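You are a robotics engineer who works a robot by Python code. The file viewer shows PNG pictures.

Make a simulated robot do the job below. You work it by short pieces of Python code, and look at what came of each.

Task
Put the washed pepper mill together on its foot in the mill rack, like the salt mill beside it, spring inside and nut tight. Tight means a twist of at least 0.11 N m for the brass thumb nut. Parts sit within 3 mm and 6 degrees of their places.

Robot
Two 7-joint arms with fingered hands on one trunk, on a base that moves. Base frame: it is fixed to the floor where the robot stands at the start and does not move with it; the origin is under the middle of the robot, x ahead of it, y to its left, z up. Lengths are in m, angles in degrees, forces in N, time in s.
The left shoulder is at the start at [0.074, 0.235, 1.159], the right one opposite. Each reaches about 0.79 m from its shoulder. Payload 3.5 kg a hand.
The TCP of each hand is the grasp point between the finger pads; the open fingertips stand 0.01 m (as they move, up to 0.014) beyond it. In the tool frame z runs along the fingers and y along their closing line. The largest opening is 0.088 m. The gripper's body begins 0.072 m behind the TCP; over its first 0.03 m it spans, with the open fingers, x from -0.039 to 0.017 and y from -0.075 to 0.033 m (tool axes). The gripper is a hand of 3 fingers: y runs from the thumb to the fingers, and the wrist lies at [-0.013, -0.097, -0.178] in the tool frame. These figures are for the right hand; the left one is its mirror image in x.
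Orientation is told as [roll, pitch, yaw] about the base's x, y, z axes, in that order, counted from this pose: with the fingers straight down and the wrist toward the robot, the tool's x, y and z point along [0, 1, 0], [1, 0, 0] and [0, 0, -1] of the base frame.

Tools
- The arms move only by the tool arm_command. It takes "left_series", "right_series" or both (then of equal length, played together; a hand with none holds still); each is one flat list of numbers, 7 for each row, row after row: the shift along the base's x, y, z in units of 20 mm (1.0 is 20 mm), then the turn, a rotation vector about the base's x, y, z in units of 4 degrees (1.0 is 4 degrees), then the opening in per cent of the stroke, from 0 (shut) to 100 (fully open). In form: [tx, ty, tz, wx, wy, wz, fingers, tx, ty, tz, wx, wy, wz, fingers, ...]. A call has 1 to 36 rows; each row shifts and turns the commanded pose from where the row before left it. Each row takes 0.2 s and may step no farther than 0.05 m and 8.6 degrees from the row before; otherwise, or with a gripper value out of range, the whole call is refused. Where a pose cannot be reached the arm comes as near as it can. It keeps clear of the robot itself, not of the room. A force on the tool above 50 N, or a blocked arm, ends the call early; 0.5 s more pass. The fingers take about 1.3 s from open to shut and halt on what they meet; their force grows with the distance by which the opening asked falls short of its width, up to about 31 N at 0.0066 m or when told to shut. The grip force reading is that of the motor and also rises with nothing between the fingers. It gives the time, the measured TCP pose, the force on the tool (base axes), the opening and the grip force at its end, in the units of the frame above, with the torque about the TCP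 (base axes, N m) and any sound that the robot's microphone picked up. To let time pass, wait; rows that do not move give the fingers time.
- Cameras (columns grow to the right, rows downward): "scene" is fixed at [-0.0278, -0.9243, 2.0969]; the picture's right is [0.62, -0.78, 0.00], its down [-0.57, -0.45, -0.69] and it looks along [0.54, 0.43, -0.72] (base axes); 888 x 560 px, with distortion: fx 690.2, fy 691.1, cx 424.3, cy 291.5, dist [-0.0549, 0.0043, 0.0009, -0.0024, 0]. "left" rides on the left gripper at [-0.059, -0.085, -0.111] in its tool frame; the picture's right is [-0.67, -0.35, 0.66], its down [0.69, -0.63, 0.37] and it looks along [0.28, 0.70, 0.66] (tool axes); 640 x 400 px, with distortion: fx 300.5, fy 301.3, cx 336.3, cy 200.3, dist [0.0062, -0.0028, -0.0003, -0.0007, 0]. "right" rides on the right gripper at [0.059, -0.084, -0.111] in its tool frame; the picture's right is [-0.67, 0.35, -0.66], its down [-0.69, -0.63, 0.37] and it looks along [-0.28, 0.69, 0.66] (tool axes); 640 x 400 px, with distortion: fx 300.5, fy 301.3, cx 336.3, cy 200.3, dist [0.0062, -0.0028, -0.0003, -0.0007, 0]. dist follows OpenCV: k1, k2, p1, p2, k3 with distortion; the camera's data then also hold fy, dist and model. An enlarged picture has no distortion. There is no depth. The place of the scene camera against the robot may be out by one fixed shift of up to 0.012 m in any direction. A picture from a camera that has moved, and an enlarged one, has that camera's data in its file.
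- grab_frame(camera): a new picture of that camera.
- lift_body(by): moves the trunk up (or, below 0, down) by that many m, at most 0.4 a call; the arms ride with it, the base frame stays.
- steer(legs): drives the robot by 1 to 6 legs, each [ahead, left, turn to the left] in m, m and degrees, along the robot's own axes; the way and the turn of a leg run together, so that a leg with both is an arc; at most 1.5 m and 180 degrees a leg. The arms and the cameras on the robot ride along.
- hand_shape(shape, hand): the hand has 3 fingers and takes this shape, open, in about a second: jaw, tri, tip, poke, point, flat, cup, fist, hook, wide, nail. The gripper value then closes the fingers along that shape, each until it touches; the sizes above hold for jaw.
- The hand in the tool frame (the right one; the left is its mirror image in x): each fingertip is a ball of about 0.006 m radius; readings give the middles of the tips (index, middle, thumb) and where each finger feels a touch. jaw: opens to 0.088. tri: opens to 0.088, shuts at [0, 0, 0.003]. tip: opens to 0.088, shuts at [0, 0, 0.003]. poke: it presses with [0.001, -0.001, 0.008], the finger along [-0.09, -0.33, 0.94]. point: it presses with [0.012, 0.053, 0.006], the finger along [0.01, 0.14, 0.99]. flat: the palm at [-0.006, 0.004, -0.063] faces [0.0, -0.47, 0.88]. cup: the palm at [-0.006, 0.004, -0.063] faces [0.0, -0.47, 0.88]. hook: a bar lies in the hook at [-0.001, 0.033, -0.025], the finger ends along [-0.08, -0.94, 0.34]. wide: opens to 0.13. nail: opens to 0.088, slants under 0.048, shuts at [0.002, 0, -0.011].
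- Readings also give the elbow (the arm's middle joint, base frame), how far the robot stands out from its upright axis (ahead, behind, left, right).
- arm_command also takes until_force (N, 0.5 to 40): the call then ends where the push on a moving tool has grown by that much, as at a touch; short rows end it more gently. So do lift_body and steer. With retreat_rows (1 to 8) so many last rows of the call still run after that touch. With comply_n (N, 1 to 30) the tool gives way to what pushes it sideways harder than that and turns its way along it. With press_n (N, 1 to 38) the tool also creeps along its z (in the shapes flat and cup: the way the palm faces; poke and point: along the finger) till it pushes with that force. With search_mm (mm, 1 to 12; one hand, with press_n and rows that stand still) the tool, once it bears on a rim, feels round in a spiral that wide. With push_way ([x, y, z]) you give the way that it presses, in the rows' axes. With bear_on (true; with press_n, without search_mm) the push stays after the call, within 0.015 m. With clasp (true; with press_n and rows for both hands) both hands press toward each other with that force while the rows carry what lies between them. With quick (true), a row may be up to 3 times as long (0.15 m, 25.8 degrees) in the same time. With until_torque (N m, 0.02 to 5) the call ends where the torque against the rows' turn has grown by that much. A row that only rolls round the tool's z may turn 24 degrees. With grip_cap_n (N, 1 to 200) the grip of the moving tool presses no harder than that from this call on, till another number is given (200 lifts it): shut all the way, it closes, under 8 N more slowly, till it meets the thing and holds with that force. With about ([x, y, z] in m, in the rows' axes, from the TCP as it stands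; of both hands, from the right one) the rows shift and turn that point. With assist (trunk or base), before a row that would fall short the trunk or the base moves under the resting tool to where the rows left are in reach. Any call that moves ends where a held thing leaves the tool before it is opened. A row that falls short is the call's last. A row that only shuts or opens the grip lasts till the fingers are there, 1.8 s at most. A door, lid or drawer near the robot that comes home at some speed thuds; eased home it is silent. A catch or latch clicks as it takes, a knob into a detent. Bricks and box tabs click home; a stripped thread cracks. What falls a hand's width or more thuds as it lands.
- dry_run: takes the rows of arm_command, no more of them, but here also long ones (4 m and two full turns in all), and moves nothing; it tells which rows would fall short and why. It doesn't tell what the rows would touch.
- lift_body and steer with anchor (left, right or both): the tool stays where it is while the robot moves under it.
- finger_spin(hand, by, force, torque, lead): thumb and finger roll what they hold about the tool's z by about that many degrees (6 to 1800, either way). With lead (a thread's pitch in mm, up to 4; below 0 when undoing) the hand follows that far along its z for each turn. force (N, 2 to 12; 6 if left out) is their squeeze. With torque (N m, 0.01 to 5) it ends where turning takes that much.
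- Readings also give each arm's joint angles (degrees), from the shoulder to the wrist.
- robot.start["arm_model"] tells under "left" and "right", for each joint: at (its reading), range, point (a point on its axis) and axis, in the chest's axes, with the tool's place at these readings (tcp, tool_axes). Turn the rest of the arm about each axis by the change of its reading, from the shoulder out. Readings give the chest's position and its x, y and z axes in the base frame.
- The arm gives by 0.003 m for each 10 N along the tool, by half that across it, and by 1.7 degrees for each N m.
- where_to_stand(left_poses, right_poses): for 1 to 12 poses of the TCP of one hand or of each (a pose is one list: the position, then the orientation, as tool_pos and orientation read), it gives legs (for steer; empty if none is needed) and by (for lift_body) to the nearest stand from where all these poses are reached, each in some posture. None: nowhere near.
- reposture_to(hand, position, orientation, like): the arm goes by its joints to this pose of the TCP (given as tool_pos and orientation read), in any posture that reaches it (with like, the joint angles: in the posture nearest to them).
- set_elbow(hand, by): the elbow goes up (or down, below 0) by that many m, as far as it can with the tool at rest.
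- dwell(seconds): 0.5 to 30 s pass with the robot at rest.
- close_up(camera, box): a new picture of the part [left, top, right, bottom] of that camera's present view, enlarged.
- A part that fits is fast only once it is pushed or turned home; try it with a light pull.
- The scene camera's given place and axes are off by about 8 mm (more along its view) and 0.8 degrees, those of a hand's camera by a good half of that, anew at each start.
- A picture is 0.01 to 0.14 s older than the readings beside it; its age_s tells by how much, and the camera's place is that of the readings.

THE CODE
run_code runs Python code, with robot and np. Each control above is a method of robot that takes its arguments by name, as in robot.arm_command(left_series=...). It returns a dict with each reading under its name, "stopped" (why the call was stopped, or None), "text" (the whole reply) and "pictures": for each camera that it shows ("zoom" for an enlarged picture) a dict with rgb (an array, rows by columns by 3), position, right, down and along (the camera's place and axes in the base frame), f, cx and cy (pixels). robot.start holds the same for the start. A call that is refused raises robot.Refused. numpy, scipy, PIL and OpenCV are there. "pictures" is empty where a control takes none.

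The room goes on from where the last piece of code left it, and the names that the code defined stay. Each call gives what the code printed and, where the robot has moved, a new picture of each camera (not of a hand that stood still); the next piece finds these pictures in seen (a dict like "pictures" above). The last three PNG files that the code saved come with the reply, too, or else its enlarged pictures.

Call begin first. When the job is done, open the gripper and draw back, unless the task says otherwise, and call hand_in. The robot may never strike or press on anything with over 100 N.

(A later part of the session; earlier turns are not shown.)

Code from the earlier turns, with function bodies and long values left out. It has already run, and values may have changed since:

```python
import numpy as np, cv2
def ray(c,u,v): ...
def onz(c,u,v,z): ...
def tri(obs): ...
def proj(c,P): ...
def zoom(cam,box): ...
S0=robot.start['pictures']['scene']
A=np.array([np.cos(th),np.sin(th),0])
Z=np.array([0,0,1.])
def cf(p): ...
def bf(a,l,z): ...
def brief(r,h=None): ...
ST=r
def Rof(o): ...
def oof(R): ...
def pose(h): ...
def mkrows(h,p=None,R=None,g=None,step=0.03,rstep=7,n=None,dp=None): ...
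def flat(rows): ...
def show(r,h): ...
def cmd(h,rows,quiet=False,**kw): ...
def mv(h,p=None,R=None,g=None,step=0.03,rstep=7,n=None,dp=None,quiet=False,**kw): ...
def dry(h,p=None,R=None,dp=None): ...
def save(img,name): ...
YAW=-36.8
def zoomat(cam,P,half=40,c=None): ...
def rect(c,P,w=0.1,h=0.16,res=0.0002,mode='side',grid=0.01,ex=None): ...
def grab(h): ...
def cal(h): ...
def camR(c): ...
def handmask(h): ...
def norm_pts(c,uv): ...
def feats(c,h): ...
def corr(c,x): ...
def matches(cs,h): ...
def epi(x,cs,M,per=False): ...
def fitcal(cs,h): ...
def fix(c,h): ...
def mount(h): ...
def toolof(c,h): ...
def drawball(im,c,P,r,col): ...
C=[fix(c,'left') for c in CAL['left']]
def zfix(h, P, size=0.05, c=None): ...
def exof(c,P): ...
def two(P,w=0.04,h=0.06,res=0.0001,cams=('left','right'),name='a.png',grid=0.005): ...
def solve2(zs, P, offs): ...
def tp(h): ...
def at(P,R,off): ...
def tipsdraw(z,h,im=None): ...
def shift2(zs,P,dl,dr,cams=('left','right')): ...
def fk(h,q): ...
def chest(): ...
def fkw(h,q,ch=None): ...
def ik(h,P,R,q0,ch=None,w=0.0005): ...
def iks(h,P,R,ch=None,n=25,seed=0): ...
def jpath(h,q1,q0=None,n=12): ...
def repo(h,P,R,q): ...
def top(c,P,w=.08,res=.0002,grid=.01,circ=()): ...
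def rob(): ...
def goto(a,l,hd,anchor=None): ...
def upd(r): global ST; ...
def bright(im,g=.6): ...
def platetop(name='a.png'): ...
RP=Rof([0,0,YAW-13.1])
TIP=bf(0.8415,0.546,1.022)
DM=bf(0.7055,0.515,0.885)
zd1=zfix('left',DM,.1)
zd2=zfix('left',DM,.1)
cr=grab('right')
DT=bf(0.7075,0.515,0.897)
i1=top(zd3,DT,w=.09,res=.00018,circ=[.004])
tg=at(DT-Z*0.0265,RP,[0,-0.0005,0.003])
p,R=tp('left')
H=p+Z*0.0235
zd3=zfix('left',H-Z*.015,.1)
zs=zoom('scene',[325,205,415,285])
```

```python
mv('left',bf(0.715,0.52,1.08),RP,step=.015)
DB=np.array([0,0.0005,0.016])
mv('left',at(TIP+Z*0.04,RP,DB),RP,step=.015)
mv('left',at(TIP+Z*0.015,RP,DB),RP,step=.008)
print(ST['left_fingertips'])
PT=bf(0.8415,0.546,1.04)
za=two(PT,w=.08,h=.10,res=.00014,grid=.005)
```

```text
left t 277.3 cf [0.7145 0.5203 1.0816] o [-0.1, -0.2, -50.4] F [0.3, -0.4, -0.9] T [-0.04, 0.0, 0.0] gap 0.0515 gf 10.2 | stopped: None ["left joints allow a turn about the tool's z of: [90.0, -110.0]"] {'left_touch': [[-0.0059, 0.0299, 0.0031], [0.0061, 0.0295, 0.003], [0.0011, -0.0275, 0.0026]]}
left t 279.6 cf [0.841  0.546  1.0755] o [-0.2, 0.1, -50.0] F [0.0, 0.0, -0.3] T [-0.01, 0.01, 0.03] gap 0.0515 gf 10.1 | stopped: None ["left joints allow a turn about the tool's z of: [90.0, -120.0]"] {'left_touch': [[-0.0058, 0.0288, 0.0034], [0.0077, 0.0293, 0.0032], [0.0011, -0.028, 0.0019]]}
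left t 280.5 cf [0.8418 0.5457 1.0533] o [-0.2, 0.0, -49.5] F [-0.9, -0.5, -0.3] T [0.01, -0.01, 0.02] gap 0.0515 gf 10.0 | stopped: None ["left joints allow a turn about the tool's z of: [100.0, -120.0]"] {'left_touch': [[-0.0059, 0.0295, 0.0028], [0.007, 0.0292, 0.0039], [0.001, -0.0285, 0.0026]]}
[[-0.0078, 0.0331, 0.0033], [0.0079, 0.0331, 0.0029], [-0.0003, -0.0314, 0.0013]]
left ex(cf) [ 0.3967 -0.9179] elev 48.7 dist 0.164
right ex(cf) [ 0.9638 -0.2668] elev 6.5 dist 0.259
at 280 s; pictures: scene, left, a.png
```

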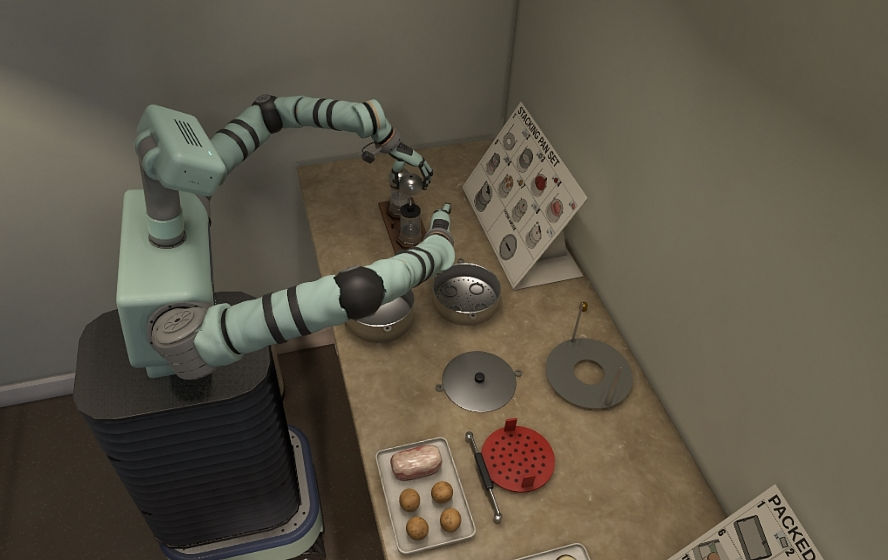

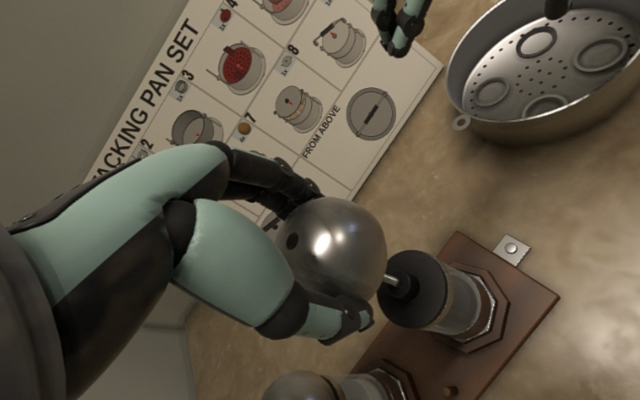

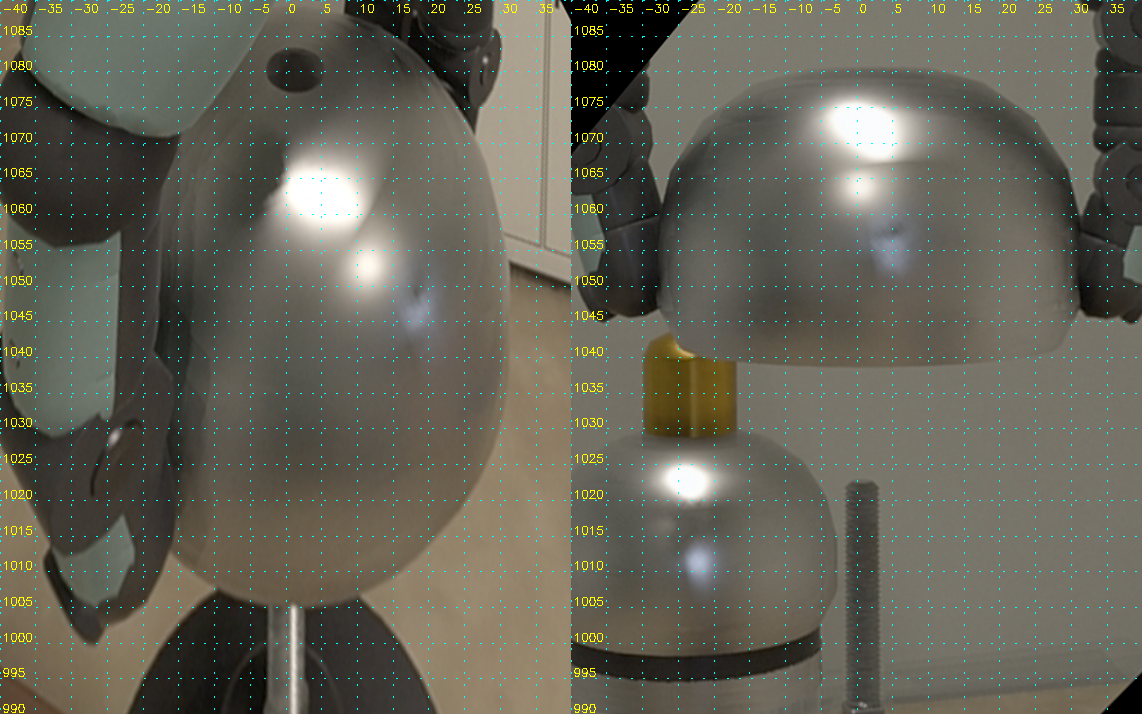

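```python
d=shift2(za,PT,-1.2,-1.05)
mv('left',dp=d-Z*0.014,step=.004)
PT=bf(0.8415,0.546,1.025)
za=two(PT,w=.08,h=.10,res=.00014,grid=.005,name='b.png')
mv('left',dp=-Z*0.034,step=.0015,until_force=2.5)
PT=bf(0.8415,0.546,1.0)
za=two(PT,w=.08,h=.10,res=.00014,grid=.005)
```

```text
shift cf mm [-0.8265  0.9501  0.    ]
left t 281.5 cf [0.8424 0.5482 1.0403] o [-0.2, 0.0, -49.5] F [1.0, 0.1, -1.0] T [0.0, 0.0, -0.03] gap 0.0515 gf 10.3 | stopped: None ["left joints allow a turn about the tool's z of: [100.0, -120.0]"] {'left_touch': [[-0.006, 0.0298, 0.0026], [0.0069, 0.029, 0.0036], [0.0006, -0.0284, 0.002]]}
left ex(cf) [ 0.3873 -0.922 ] elev 48.8 dist 0.163
right ex(cf) [ 0.9638 -0.2667] elev 9.8 dist 0.261
left t 286.5 cf [0.8408 0.5486 1.0057] o [-0.2, 0.0, -49.5] F [-0.5, -0.1, -1.5] T [0.04, -0.02, 0.01] gap 0.0515 gf 9.6 | stopped: None ["left joints allow a turn about the tool's z of: [110.0, -120.0]"] {'left_touch': [[-0.0062, 0.0292, 0.0036], [0.0076, 0.0297, 0.0034], [0.0013, -0.028, 0.0027]]}
left ex(cf) [ 0.3814 -0.9244] elev 46.4 dist 0.157
right ex(cf) [ 0.9638 -0.2665] elev 15.1 dist 0.267
at 286 s; pictures: scene, left, b.png, a.png
```

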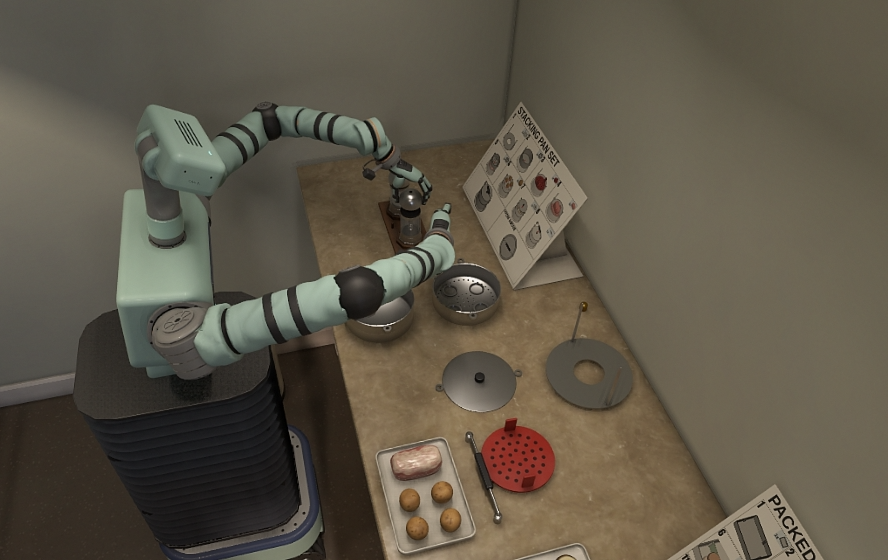

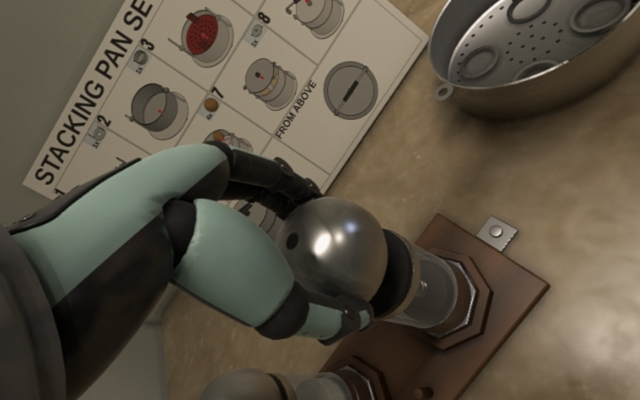

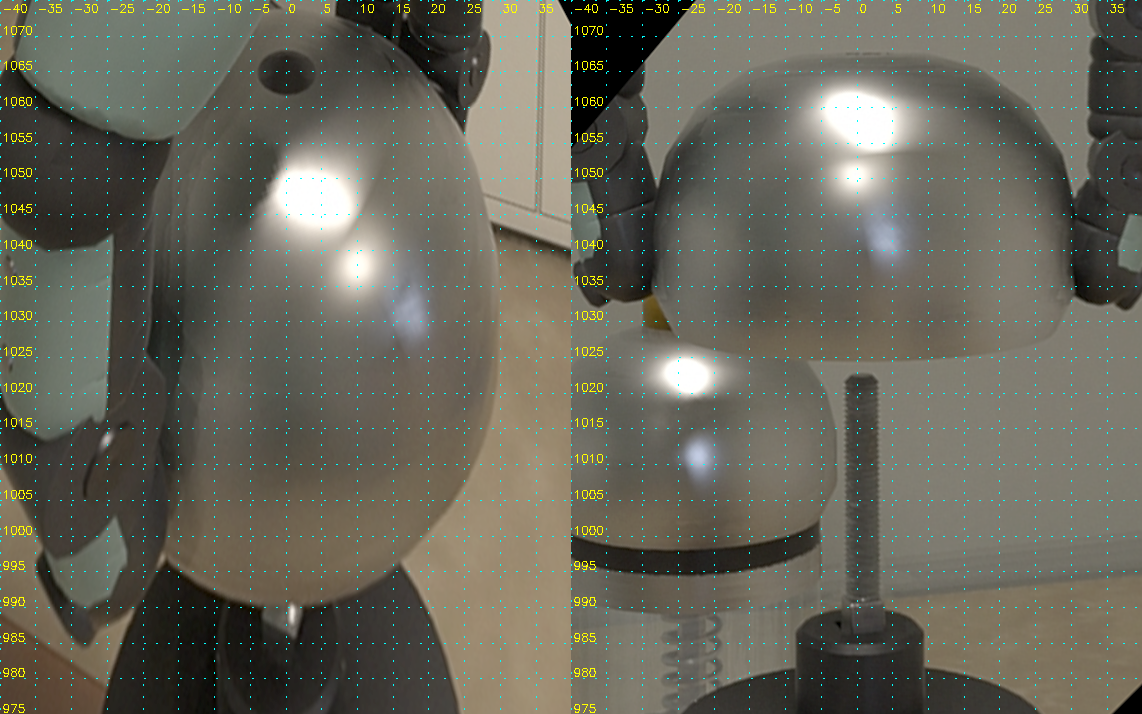

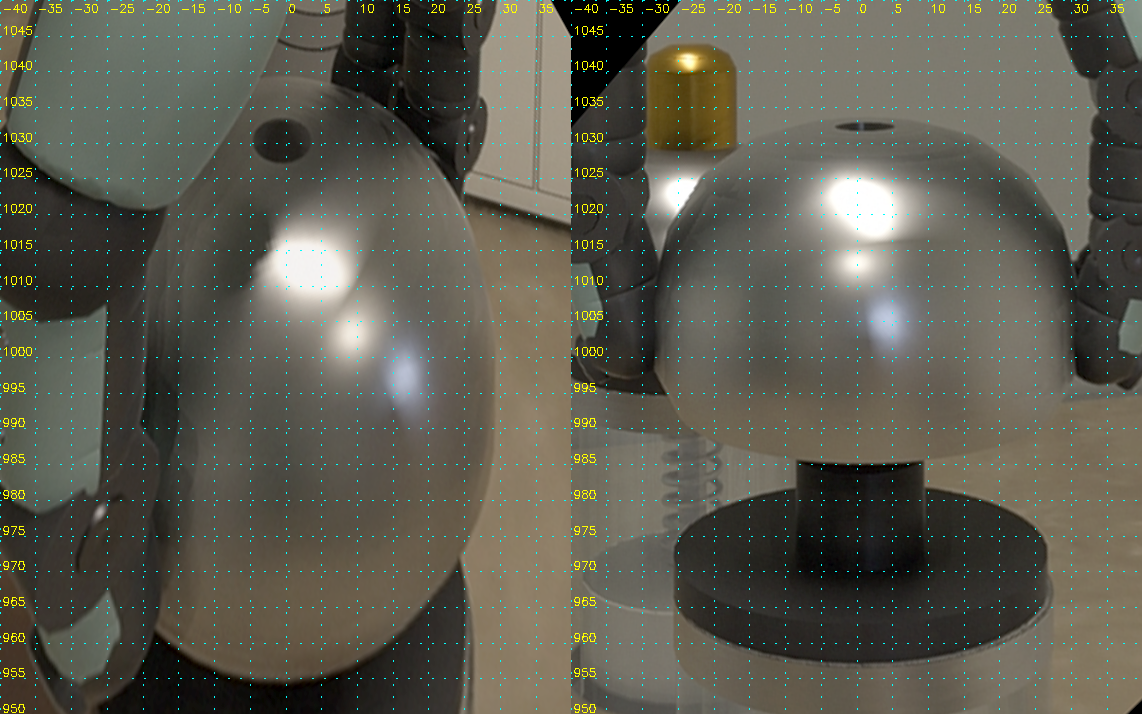

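```python
d=shift2(za,PT,0.0,-0.5)
mv('left',dp=d,n=1)
mv('left',dp=-Z*0.024,step=.001,until_force=3)
PT=bf(0.8415,0.546,0.995)
za=two(PT,w=.08,h=.10,res=.00014,grid=.005)
```

```text
shift cf mm [-0.5855 -0.2416  0.    ]
left t 286.9 cf [0.8419 0.5464 1.0061] o [-0.2, 0.0, -49.5] F [-0.6, 0.8, -1.0] T [0.0, 0.0, 0.0] gap 0.0515 gf 10.7 | stopped: None ["left joints allow a turn about the tool's z of: [110.0, -120.0]"] {'left_touch': [[-0.0059, 0.0286, 0.0031], [0.0071, 0.0288, 0.0028], [0.0006, -0.028, 0.003]]}
left t 292.0 cf [0.8405 0.547  0.9859] o [-0.2, -0.1, -49.5] F [-0.1, -0.8, 0.0] T [-0.03, 0.0, 0.0] gap 0.0515 gf 10.5 | stopped: stopped in row 23 (left hand): the force on the tool changed by as much as was asked; the commanded pose now lies on the row's line, as far along as the tool got ["left joints allow a turn about the tool's z of: [110.0, -120.0]", "stopped in row 23 (left hand): the force on the tool changed by as much as was asked; the commanded pose now lies on the row's line, as far along as the tool got"] {'left_touch': [[-0.0066, 0.0296, 0.0029], [0.0067, 0.0287, 0.0037], [0.0004, -0.0279, 0.0018]]}
left ex(cf) [ 0.3755 -0.9268] elev 42.2 dist 0.147
right ex(cf) [ 0.9636 -0.2672] elev 16.1 dist 0.268
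at 292 s; pictures: scene, left, a.png
```

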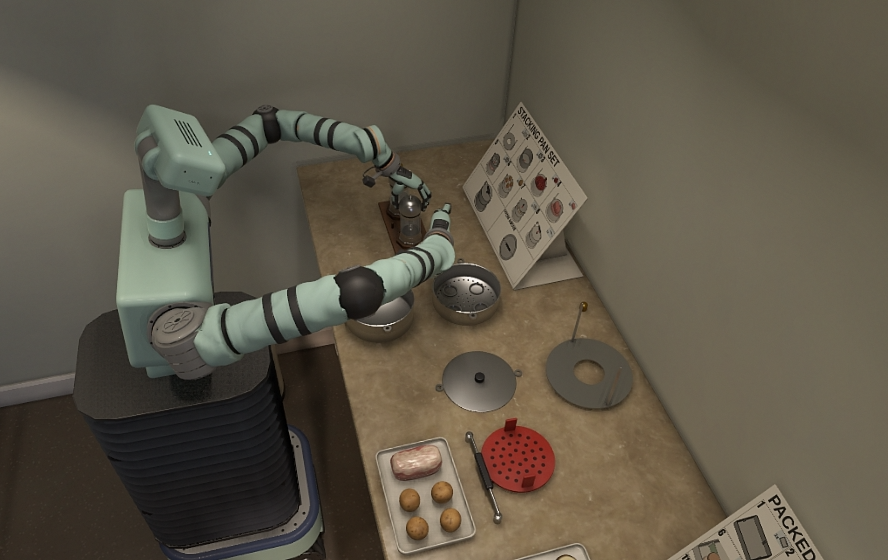

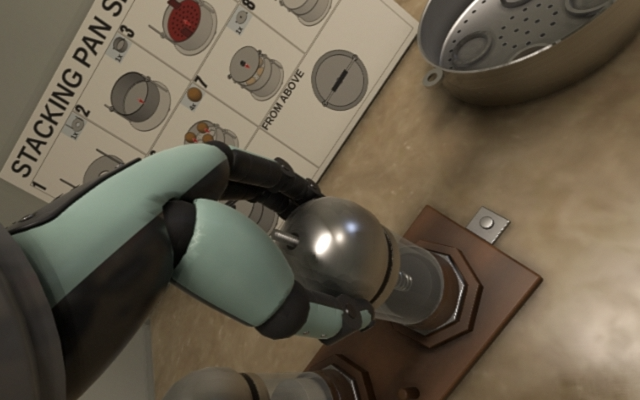

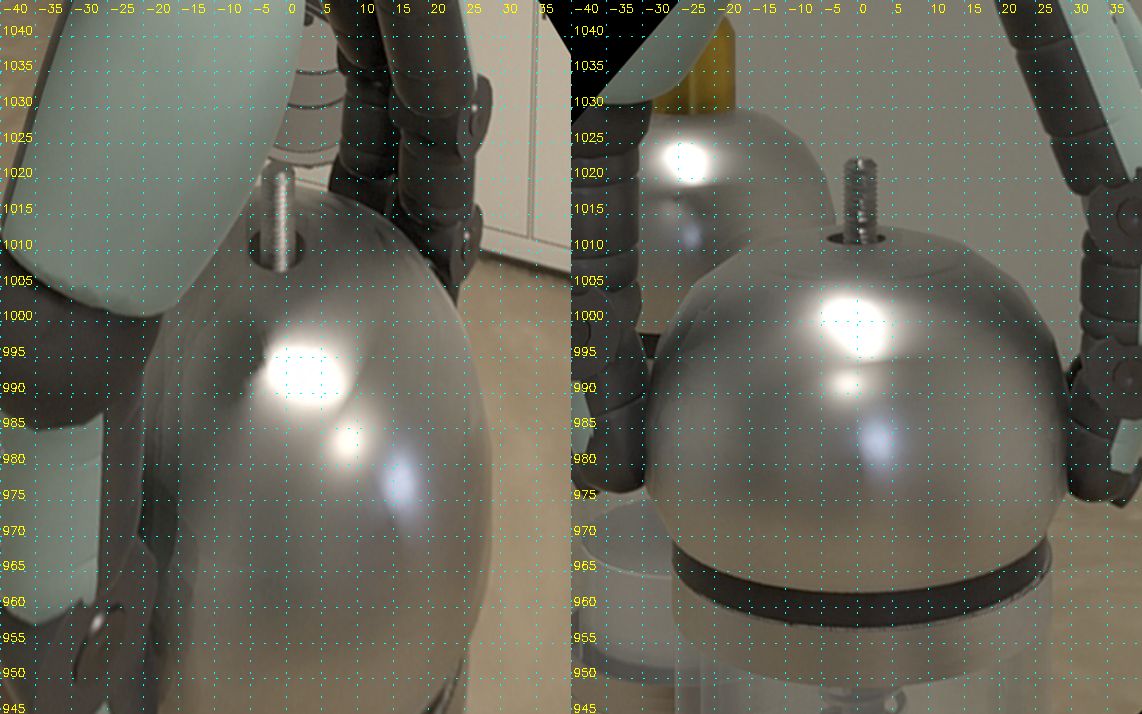

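```python
cmd('left',[[0,0,0,0,0,0,95]]*2)
mv('left',dp=Z*0.08,step=.01,until_force=4)
za=two(bf(0.8415,0.546,0.97),w=.09,h=.14,res=.0002,grid=.01)
mv('left',bf(0.80,0.54,1.17),RP,g=40,step=.02)
print(ST['right_joint angles'])
dry('right',bf(0.78,0.25,1.12),Rof([0,-25,YAW+30]))
```

```text
left t 293.8 cf [0.8405 0.5471 0.9856] o [-0.3, 0.0, -49.4] F [0.3, 0.0, 0.7] T [-0.03, -0.03, -0.03] gap 0.0822 gf 0.0 | stopped: None ["left joints allow a turn about the tool's z of: [110.0, -120.0]"] {'left_mean force': [-0.08, -0.15, 0.17]}
left t 297.5 cf [0.8395 0.547  1.0653] o [-0.2, -0.1, -49.5] F [0.6, 0.1, 0.0] T [0.0, 0.04, -0.01] gap 0.0822 gf 0.1 | stopped: None ["left joints allow a turn about the tool's z of: [90.0, -120.0]"] {}
left ex(cf) [ 0.3643 -0.9313] elev 61.8 dist 0.23
right ex(cf) [ 0.9637 -0.2669] elev 21.1 dist 0.276
left t 299.1 cf [0.8015 0.5398 1.1712] o [0.4, -0.2, -49.9] F [0.1, 0.2, -0.4] T [0.04, -0.02, 0.03] gap 0.0347 gf 0.0 | stopped: None ["left joints allow a turn about the tool's z of: [80.0, -110.0]"] {}
[113.8, 32.8, -116.1, 73.8, -105.8, -20.2, -126.9]
every row is in reach
right fingertips at the last pose, as now bent (base frame): [[0.821, -0.268, 1.138], [0.821, -0.283, 1.138], [0.731, -0.263, 1.097]]
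at 299 s; pictures: scene, left, a.png
```

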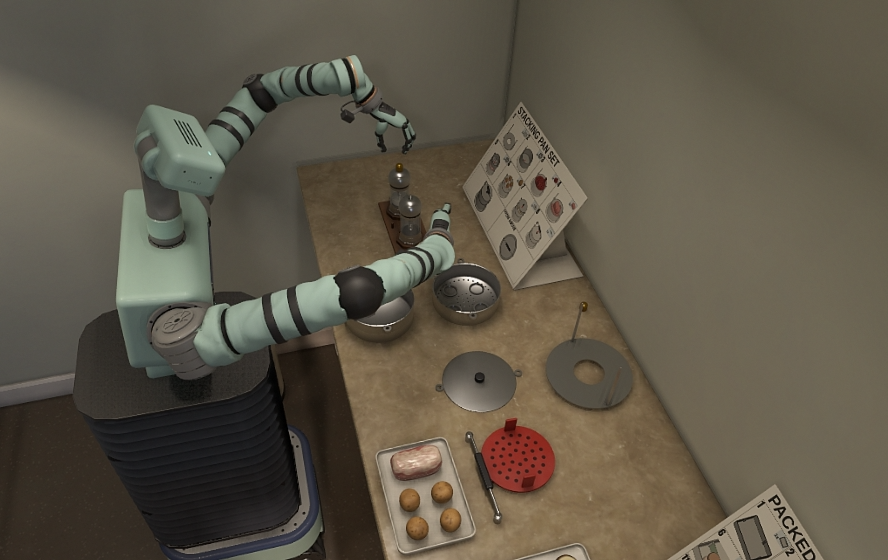

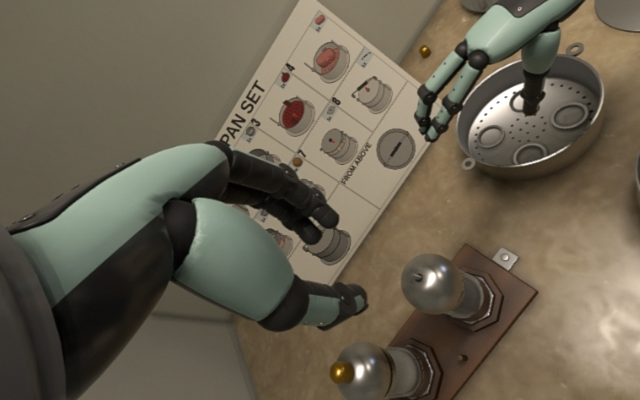

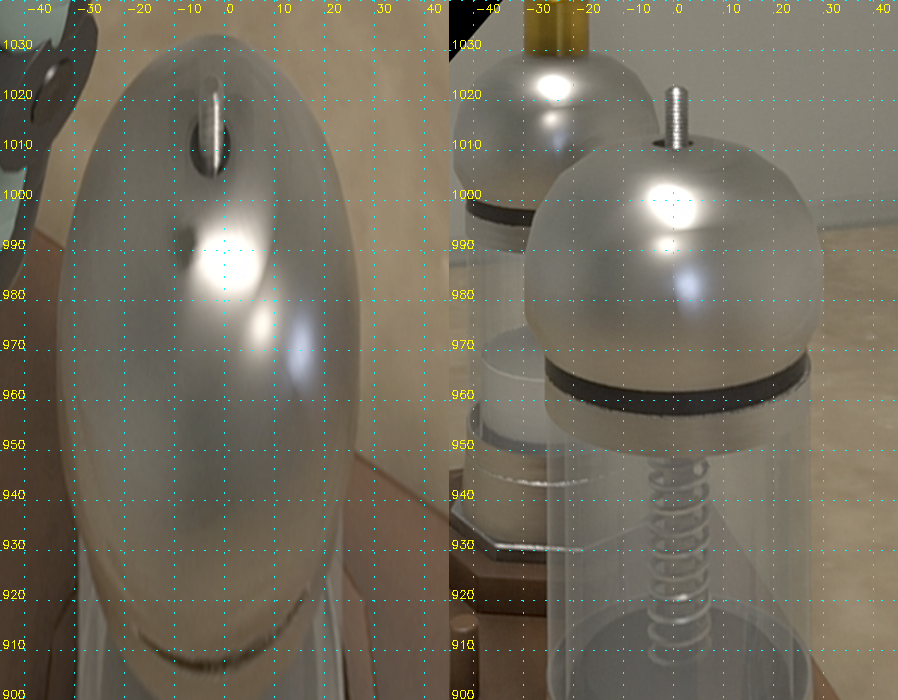

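```python
mv('right',bf(0.80,0.27,1.13),Rof([0,-25,YAW+35]),step=.02,rstep=5);print(ST['right_joint angles'])
P=bf(0.78,0.12,1.15);Rr=Rof([0,-10,YAW])
q,e=ik('right',P,Rr,np.array([110,74,-59,120,-130,115,-139.]));print(q,e)
jpath('right',q,n=8)
```

```text
right t 301.4 cf [0.8    0.2711 1.13  ] o [-0.2, -25.1, -1.4] F [0.0, 0.1, 0.3] T [0.0, 0.04, -0.04] gap 0.0877 gf 0.0 | stopped: None ["right joints allow a turn about the tool's z of: [350.0, -20.0]"] {}
[106.3, 62.2, -77.7, 115.3, -139.4, 54.0, -130.1]
[ 103.9884   73.3987  -66.7464  117.7324 -140.0408   97.0602 -138.3449] 5.778103993231691e-06
0.0 tcp [0.7967 0.2708 1.1331] zt [ 0.43 -0.02 -0.9 ] elbow [ 0.574  -0.1043  1.2571] wrist [0.6702 0.1665 1.2527]
0.14 tcp [0.801  0.2487 1.1363] zt [ 0.39 -0.05 -0.92] elbow [ 0.5689 -0.1112  1.2577] wrist [0.669  0.1581 1.261 ]
0.29 tcp [0.8031 0.2263 1.1392] zt [ 0.36 -0.08 -0.93] elbow [ 0.5636 -0.118   1.2583] wrist [0.6674 0.1497 1.2692]
0.43 tcp [0.8028 0.204  1.1418] zt [ 0.32 -0.1  -0.94] elbow [ 0.5581 -0.1247  1.2588] wrist [0.6654 0.1413 1.2773]
0.57 tcp [0.8003 0.182  1.1442] zt [ 0.28 -0.11 -0.96] elbow [ 0.5524 -0.1312  1.2593] wrist [0.663  0.1327 1.2852]
0.71 tcp [0.7956 0.1605 1.1463] zt [ 0.23 -0.12 -0.97] elbow [ 0.5465 -0.1375  1.2599] wrist [0.6603 0.1242 1.2931]
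0.86 tcp [0.7888 0.1398 1.1482] zt [ 0.18 -0.11 -0.98] elbow [ 0.5404 -0.1437  1.2604] wrist [0.6572 0.1157 1.3008]
1.0 tcp [0.78 0.12 1.15] zt [ 0.14 -0.1  -0.98] elbow [ 0.5341 -0.1497  1.2609] wrist [0.6537 0.1073 1.3083]
at 301 s; pictures: scene, right
```

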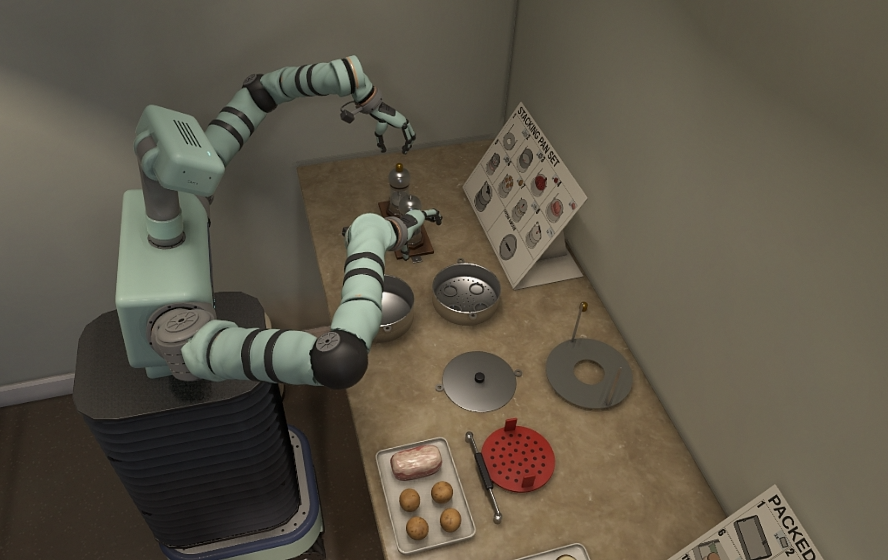

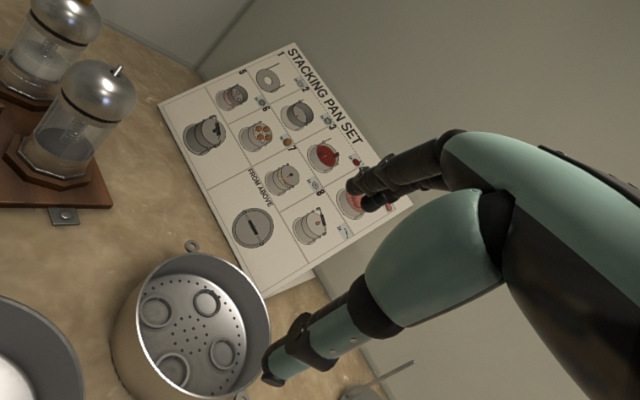

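```python
mv('right',bf(0.92,0.14,1.10),Rof([0,-20,YAW]),step=.02,rstep=5)
NU=bf(1.205,0.214,0.87)
n1=zfix('right',bf(1.18,0.22,0.93),.36)
mv('right',bf(0.92,-0.02,1.10),Rof([0,-20,YAW+15]),step=.02,rstep=5)
n2=zfix('right',bf(1.18,0.22,0.93),.36)
save(np.hstack([bright(n1['rgb'],.8),bright(n2['rgb'],.8)]),'a.png')
save(np.hstack([top(z,bf(1.16,0.22,0.859),w=.3,res=.0005,grid=.02) for z in(n1,n2)]),'b.png')
print(ST['right_joint angles'])
```

```text
right t 304.6 cf [0.9224 0.1399 1.1006] o [-0.2, -19.7, -36.8] F [0.1, -0.3, -0.4] T [0.03, 0.01, 0.0] gap 0.0877 gf 0.1 | stopped: None ["right joints allow a turn about the tool's z of: [110.0, -30.0]"] {}
right t 306.7 cf [ 0.92   -0.0232  1.0988] o [-0.1, -20.2, -22.4] F [-0.4, -1.0, 0.3] T [-0.01, -0.03, 0.0] gap 0.0877 gf 0.1 | stopped: None ["right joints allow a turn about the tool's z of: [140.0, 0.0]"] {}
[95.2, 80.9, -80.3, 88.6, -107.7, 40.4, -165.1]
at 307 s; pictures: scene, right, a.png, b.png
```

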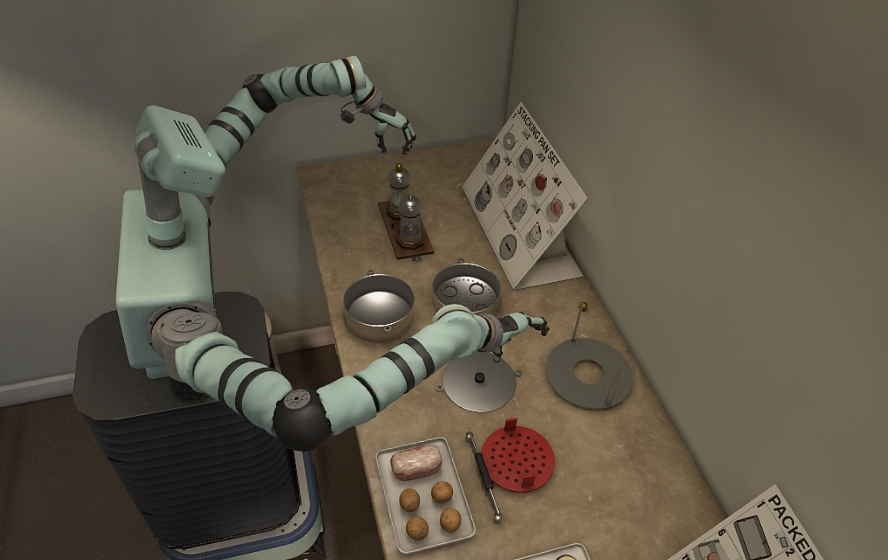

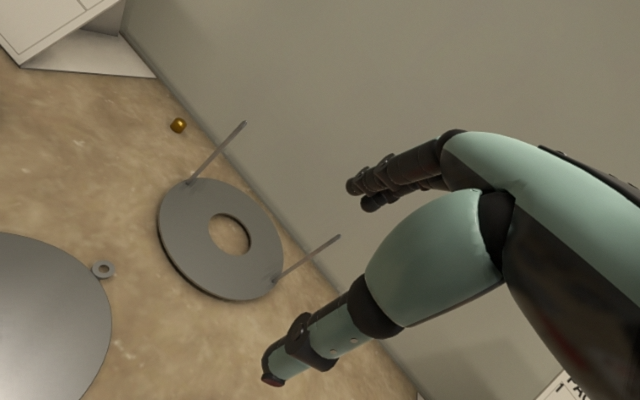

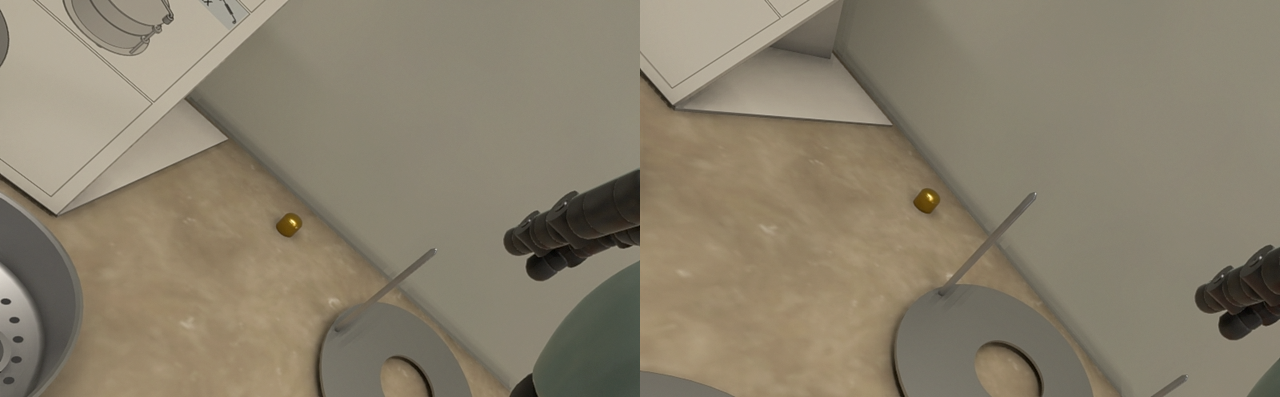

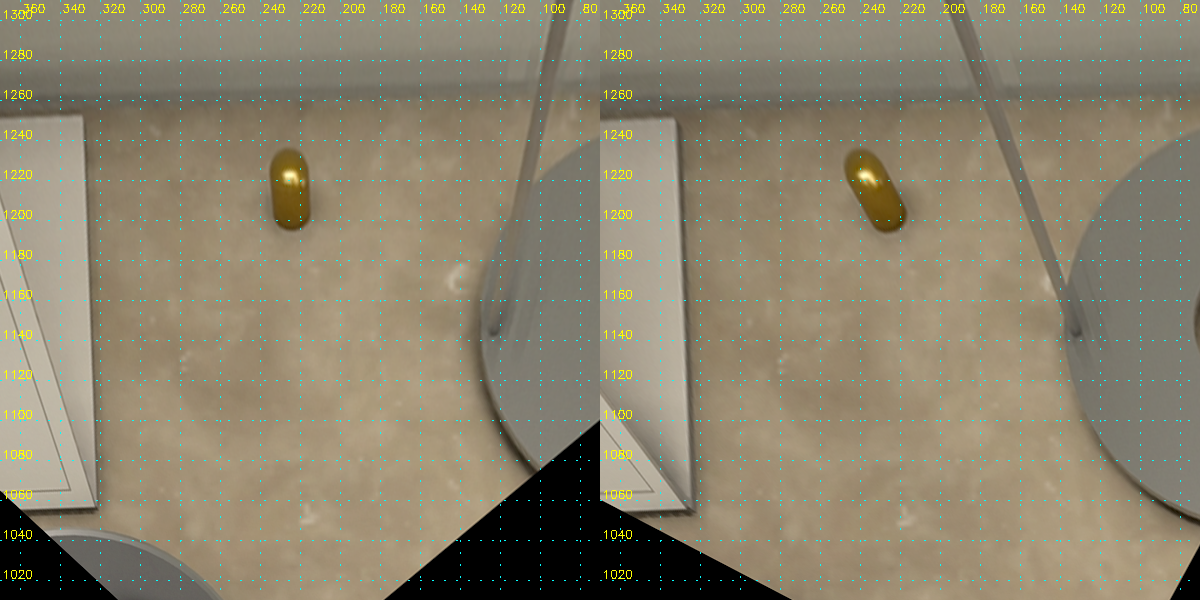

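```python
print('rod top',[cf(x) if i==0 else x for i,x in enumerate(tri([(n1,435,250),(n2,394,194)]))])
print('rod bot',[cf(x) if i==0 else x for i,x in enumerate(tri([(n1,338,330),(n2,301,293)]))])
print('nut',[cf(x) if i==0 else x for i,x in enumerate(tri([(n1,289,225),(n2,286,201)]))])
print('sign bot',[cf(x) if i==0 else x for i,x in enumerate(tri([(n1,58,214),(n2,35,106)]))])
print('sign top',cf(tri([(C[4],220,13),(S0,588,199)])[0]))
mv('right',bf(0.78,0.08,1.15),Rof([0,-10,YAW]),step=.02,rstep=5)
mv('right',bf(0.64,0.09,1.19),Rof([0,0,YAW]),step=.02,rstep=5);print(ST['right_joint angles'])
p,R=tp('left')
u,v=proj(S0,p+R@[0,-0.04,-0.08])[0]
zs=zoom('scene',[u-80,v-60,u+80,v+60])
save(bright(rect(zs,p+Z*0.08,w=.3,h=.3,res=.0004,grid=.01,ex=R[:,1]),.9),'a.png')
print(ST['left_fingertips'])
```

```text
rod top [array([1.1287, 0.1269, 1.0033]), [0.0005, 0.0005]]
rod bot [array([1.1276, 0.1256, 0.8751]), [0.0004, 0.0004]]
nut [array([1.198 , 0.2235, 0.8707]), [0.0006, 0.0006]]
sign bot [array([1.0519, 0.3195, 0.8656]), [0.0005, 0.0005]]
sign top [1.195  0.3275 1.1233]
right t 309.2 cf [0.7792 0.0827 1.1514] o [0.0, -10.1, -36.7] F [0.0, -0.6, -0.5] T [0.0, 0.01, -0.01] gap 0.0877 gf 0.0 | stopped: None ["right joints allow a turn about the tool's z of: [340.0, -30.0]"] {}
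right t 311.3 cf [0.6389 0.0904 1.1884] o [0.3, 0.1, -36.8] F [0.4, 0.0, -0.1] T [-0.04, 0.02, 0.0] gap 0.0877 gf 0.2 | stopped: None ["right joints allow a turn about the tool's z of: [310.0, -30.0]"] {}
[128.0, 90.7, -75.7, 133.3, -114.1, 103.8, -139.9]
[[-0.0073, 0.0242, 0.0038], [0.0076, 0.0239, 0.0022], [-0.0011, -0.0241, 0.0034]]
at 311 s; pictures: scene, right, a.png
```

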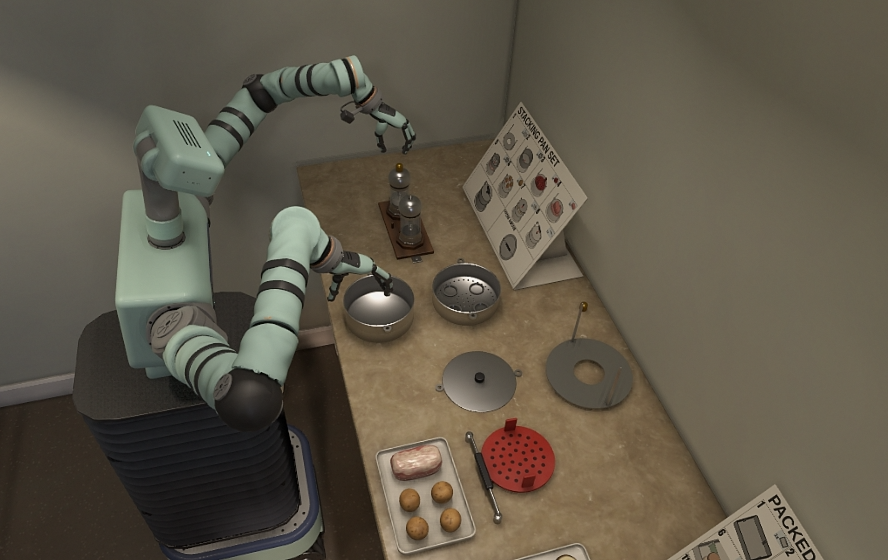

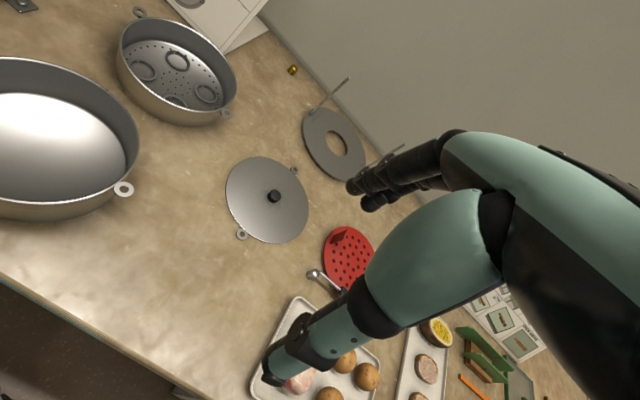

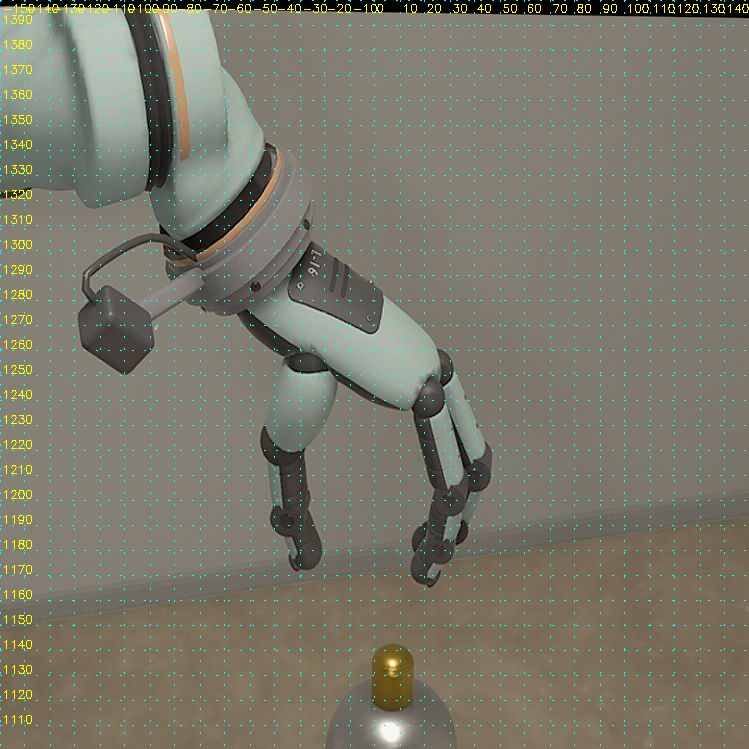

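```python
print(cf(ST['chest position']))
goto(0.28,0.11,-40)
goto(0.31,0.11,-40)
r=upd(robot.lift_body(by=-0.09,anchor='both'));show(r,'left');print(cf(ST['chest position']),ST['left_joint angles'])
RN=Rof([20,0,YAW-40])
rows=mkrows('left',bf(1.10,0.20,1.08),RN)
print(robot.dry_run(left_series=flat(rows+[list(bf(.10,.024,-.08)/5/.02)+[0,0,0,35]]*5+[[0,0,-1.3,0,0,0,35]]*5))['text'])
q,e=ik('left',bf(1.202,0.224,0.872),RN,np.array(ST['left_joint angles']));print(q,e,cf(fkw('left',q)[2][1]),cf(fkw('left',q)[2][3]),cf(fkw('left',q)[2][5]))
```

```text
[0.2743 0.289  1.1479]
steer None [  0.283   0.113 -39.5  ] ['stands out: [0.6, 0.252, 0.53, 0.543]']
steer None [  0.313   0.11  -39.9  ] ['stands out: [0.603, 0.264, 0.532, 0.541]']
left t 318.0 cf [ 0.8881 -0.0522  1.1721] o [0.3, -0.1, -90.2] F [-0.8, -0.4, -0.4] T [0.01, -0.02, -0.01] gap 0.0348 gf 0.0 | stopped: None [] {}
[0.3539 0.0714 1.0487] [114.7, 77.5, -49.1, 93.0, 131.6, -117.7, 71.2]
every row is in reach
left fingertips at the last pose, as now bent (base frame): [[1.095, -0.563, 0.862], [1.108, -0.561, 0.868], [1.09, -0.515, 0.865]]
[ 65.1409  85.8742 -51.0376  54.1629 100.8278 -54.4338  -4.4934] 5.026831762052337e-06 [0.5483 0.2176 1.0455] [0.8244 0.3408 1.0542] [1.0964 0.2488 1.0434]
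at 318 s; pictures: scene, right, left
```

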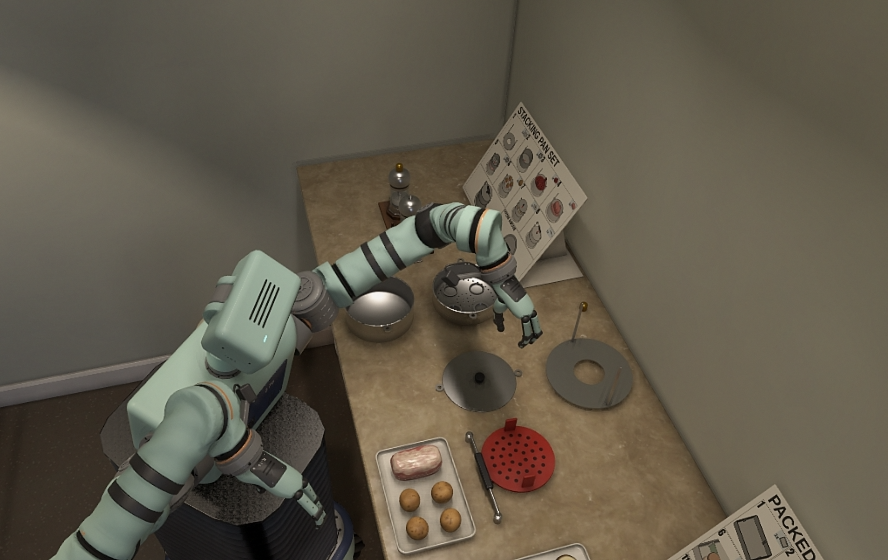

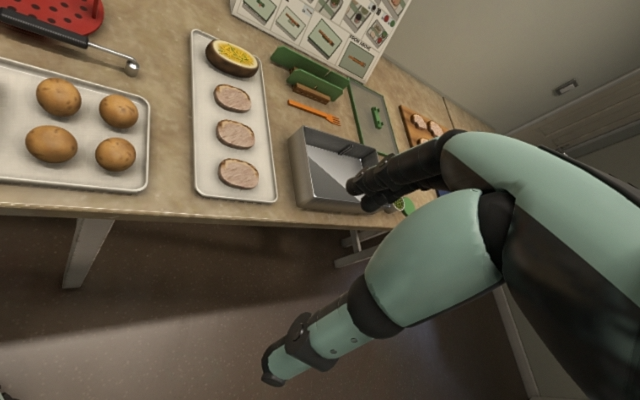

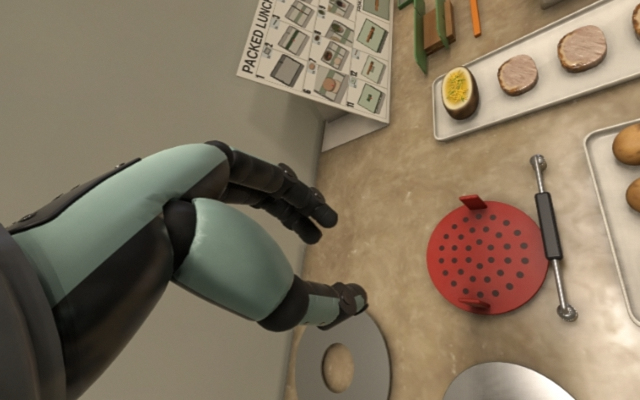

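```python
def st(): print('   q',ST['left_joint angles'],'elbow',cf(ST['left_elbow']))
st()
mv('left',bf(1.0,0.08,1.13),Rof([10,0,YAW-45]),g=36,step=.02,rstep=5);st()
mv('left',bf(1.08,0.21,1.07),RN,step=.02,rstep=5);st()
NU=bf(1.202,0.224,0.872)
m1=zfix('left',NU,.06)
mv('left',bf(1.15,0.225,0.99),RN,step=.012);st()
m2=zfix('left',NU,.06)
save(np.hstack([rect(z,NU,.05,.05,.0001,grid=.005) for z in(m1,m2)]),'a.png')
print(cf(m1['position']),cf(m2['position']))
```

```text
q [114.7, 77.5, -49.1, 93.0, 131.6, -117.7, 71.2] elbow [0.8222 0.2594 1.174 ]
left t 320.2 cf [1.     0.0811 1.1286] o [9.9, 0.0, -82.1] F [0.3, 0.1, 0.3] T [-0.01, -0.03, -0.02] gap 0.0319 gf 0.0 | stopped: None ["left joints allow a turn about the tool's z of: [60.0, -110.0]"] {}
   q [98.6, 94.7, -44.7, 91.3, 122.2, -109.6, 48.9] elbow [0.8006 0.3468 1.147 ]
left t 322.6 cf [1.0816 0.2091 1.0703] o [20.0, 0.3, -76.6] F [-1.6, 0.7, -0.4] T [0.02, -0.02, 0.0] gap 0.0319 gf 0.0 | stopped: None ["left joints allow a turn about the tool's z of: [80.0, -90.0]"] {}
   q [80.7, 109.0, -47.0, 86.9, 111.5, -85.3, 23.5] elbow [0.7641 0.4045 1.145 ]
left t 324.9 cf [1.1489 0.2253 0.9901] o [20.2, 0.0, -76.4] F [-0.1, -0.2, 0.6] T [0.01, 0.01, 0.03] gap 0.0319 gf 0.0 | stopped: None ["left joints allow a turn about the tool's z of: [50.0, -120.0]"] {}
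   q [72.7, 101.6, -51.0, 73.5, 106.0, -68.7, 9.7] elbow [0.7909 0.388  1.1218]
[0.9527 0.1904 1.15  ] [1.0193 0.206  1.0687]
at 325 s; pictures: scene, left, a.png
```

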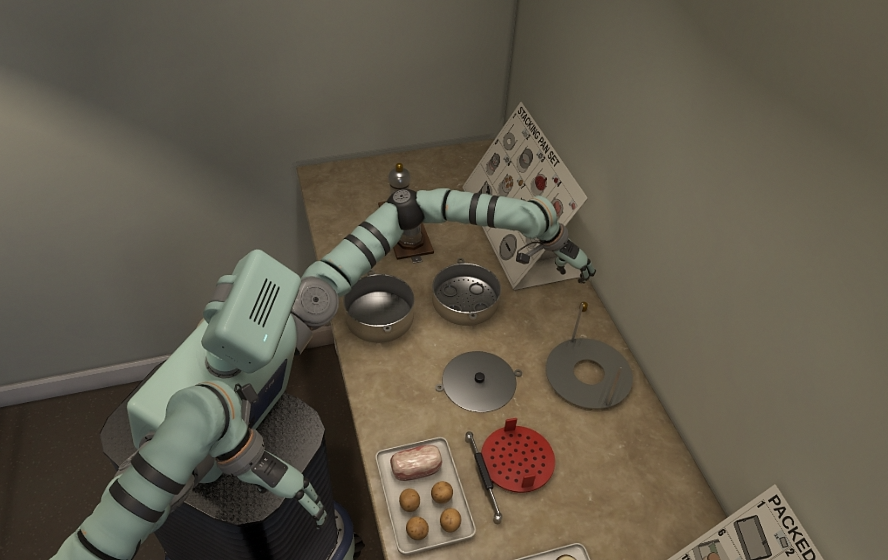

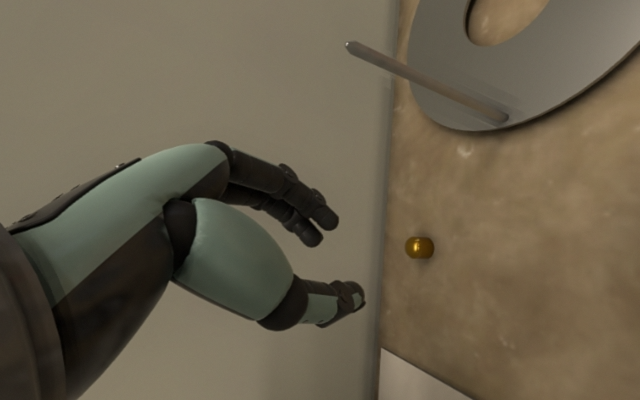

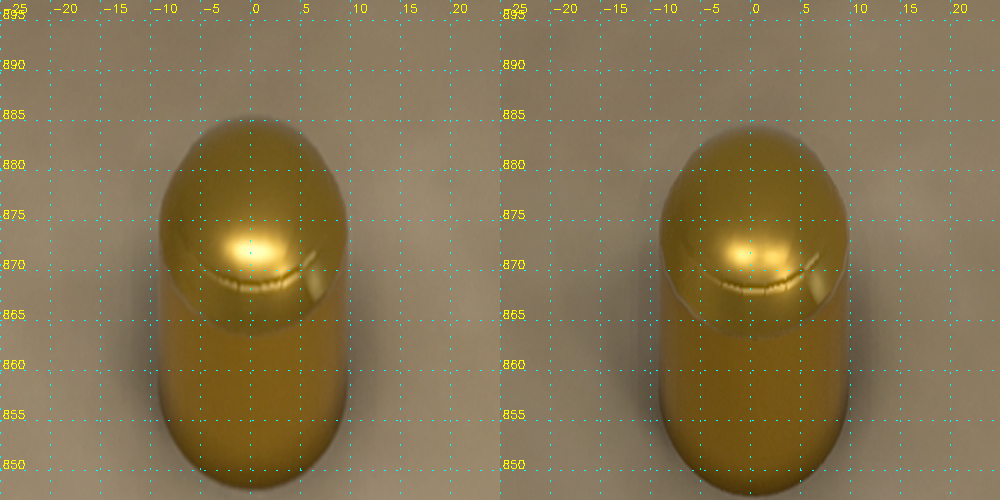

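```python
NG=bf(1.200,0.2235,0.870)
tg=at(NG,RN,[0,0,0.003])
mv('left',tg+Z*0.06-A*0.012,RN,step=.01,until_force=3);st()
mv('left',tg+Z*0.028,RN,step=.006,until_force=3);st()
m3=zfix('left',NG+Z*.01,.08)
zs=zoom('scene',[545,255,625,325])
p,R=tp('left');print(cf(p))
save(np.hstack([rect(m3,NG+Z*.01,.07,.07,.00012,grid=.005),bright(rect(zs,onz(S0,584,307,.875)+Z*.02,.1,.1,.00012*.1/.07,grid=.005),.9)]),'a.png')
save(bright(zoom('scene',[480,170,640,330])['rgb'],.8),'b.png')
```

```text
left t 328.2 cf [1.1874 0.2223 0.9326] o [20.1, 0.0, -77.0] F [-0.6, 0.7, 0.4] T [-0.01, 0.01, 0.01] gap 0.0319 gf 0.1 | stopped: None ["left joints allow a turn about the tool's z of: [30.0, -120.0]"] {}
   q [70.1, 92.4, -51.3, 61.2, 103.2, -62.1, 1.0] elbow [0.8105 0.3594 1.0864]
left t 330.0 cf [1.1985 0.2229 0.8998] o [20.1, 0.0, -77.0] F [0.4, 0.3, -0.5] T [-0.02, 0.03, 0.03] gap 0.0319 gf 0.1 | stopped: None ["left joints allow a turn about the tool's z of: [30.0, -110.0]"] {}
   q [67.8, 88.7, -51.4, 56.9, 102.1, -58.1, -2.5] elbow [0.819  0.3513 1.0683]
[1.2001 0.223  0.8995]
at 330 s; pictures: scene, left, a.png, b.png
```

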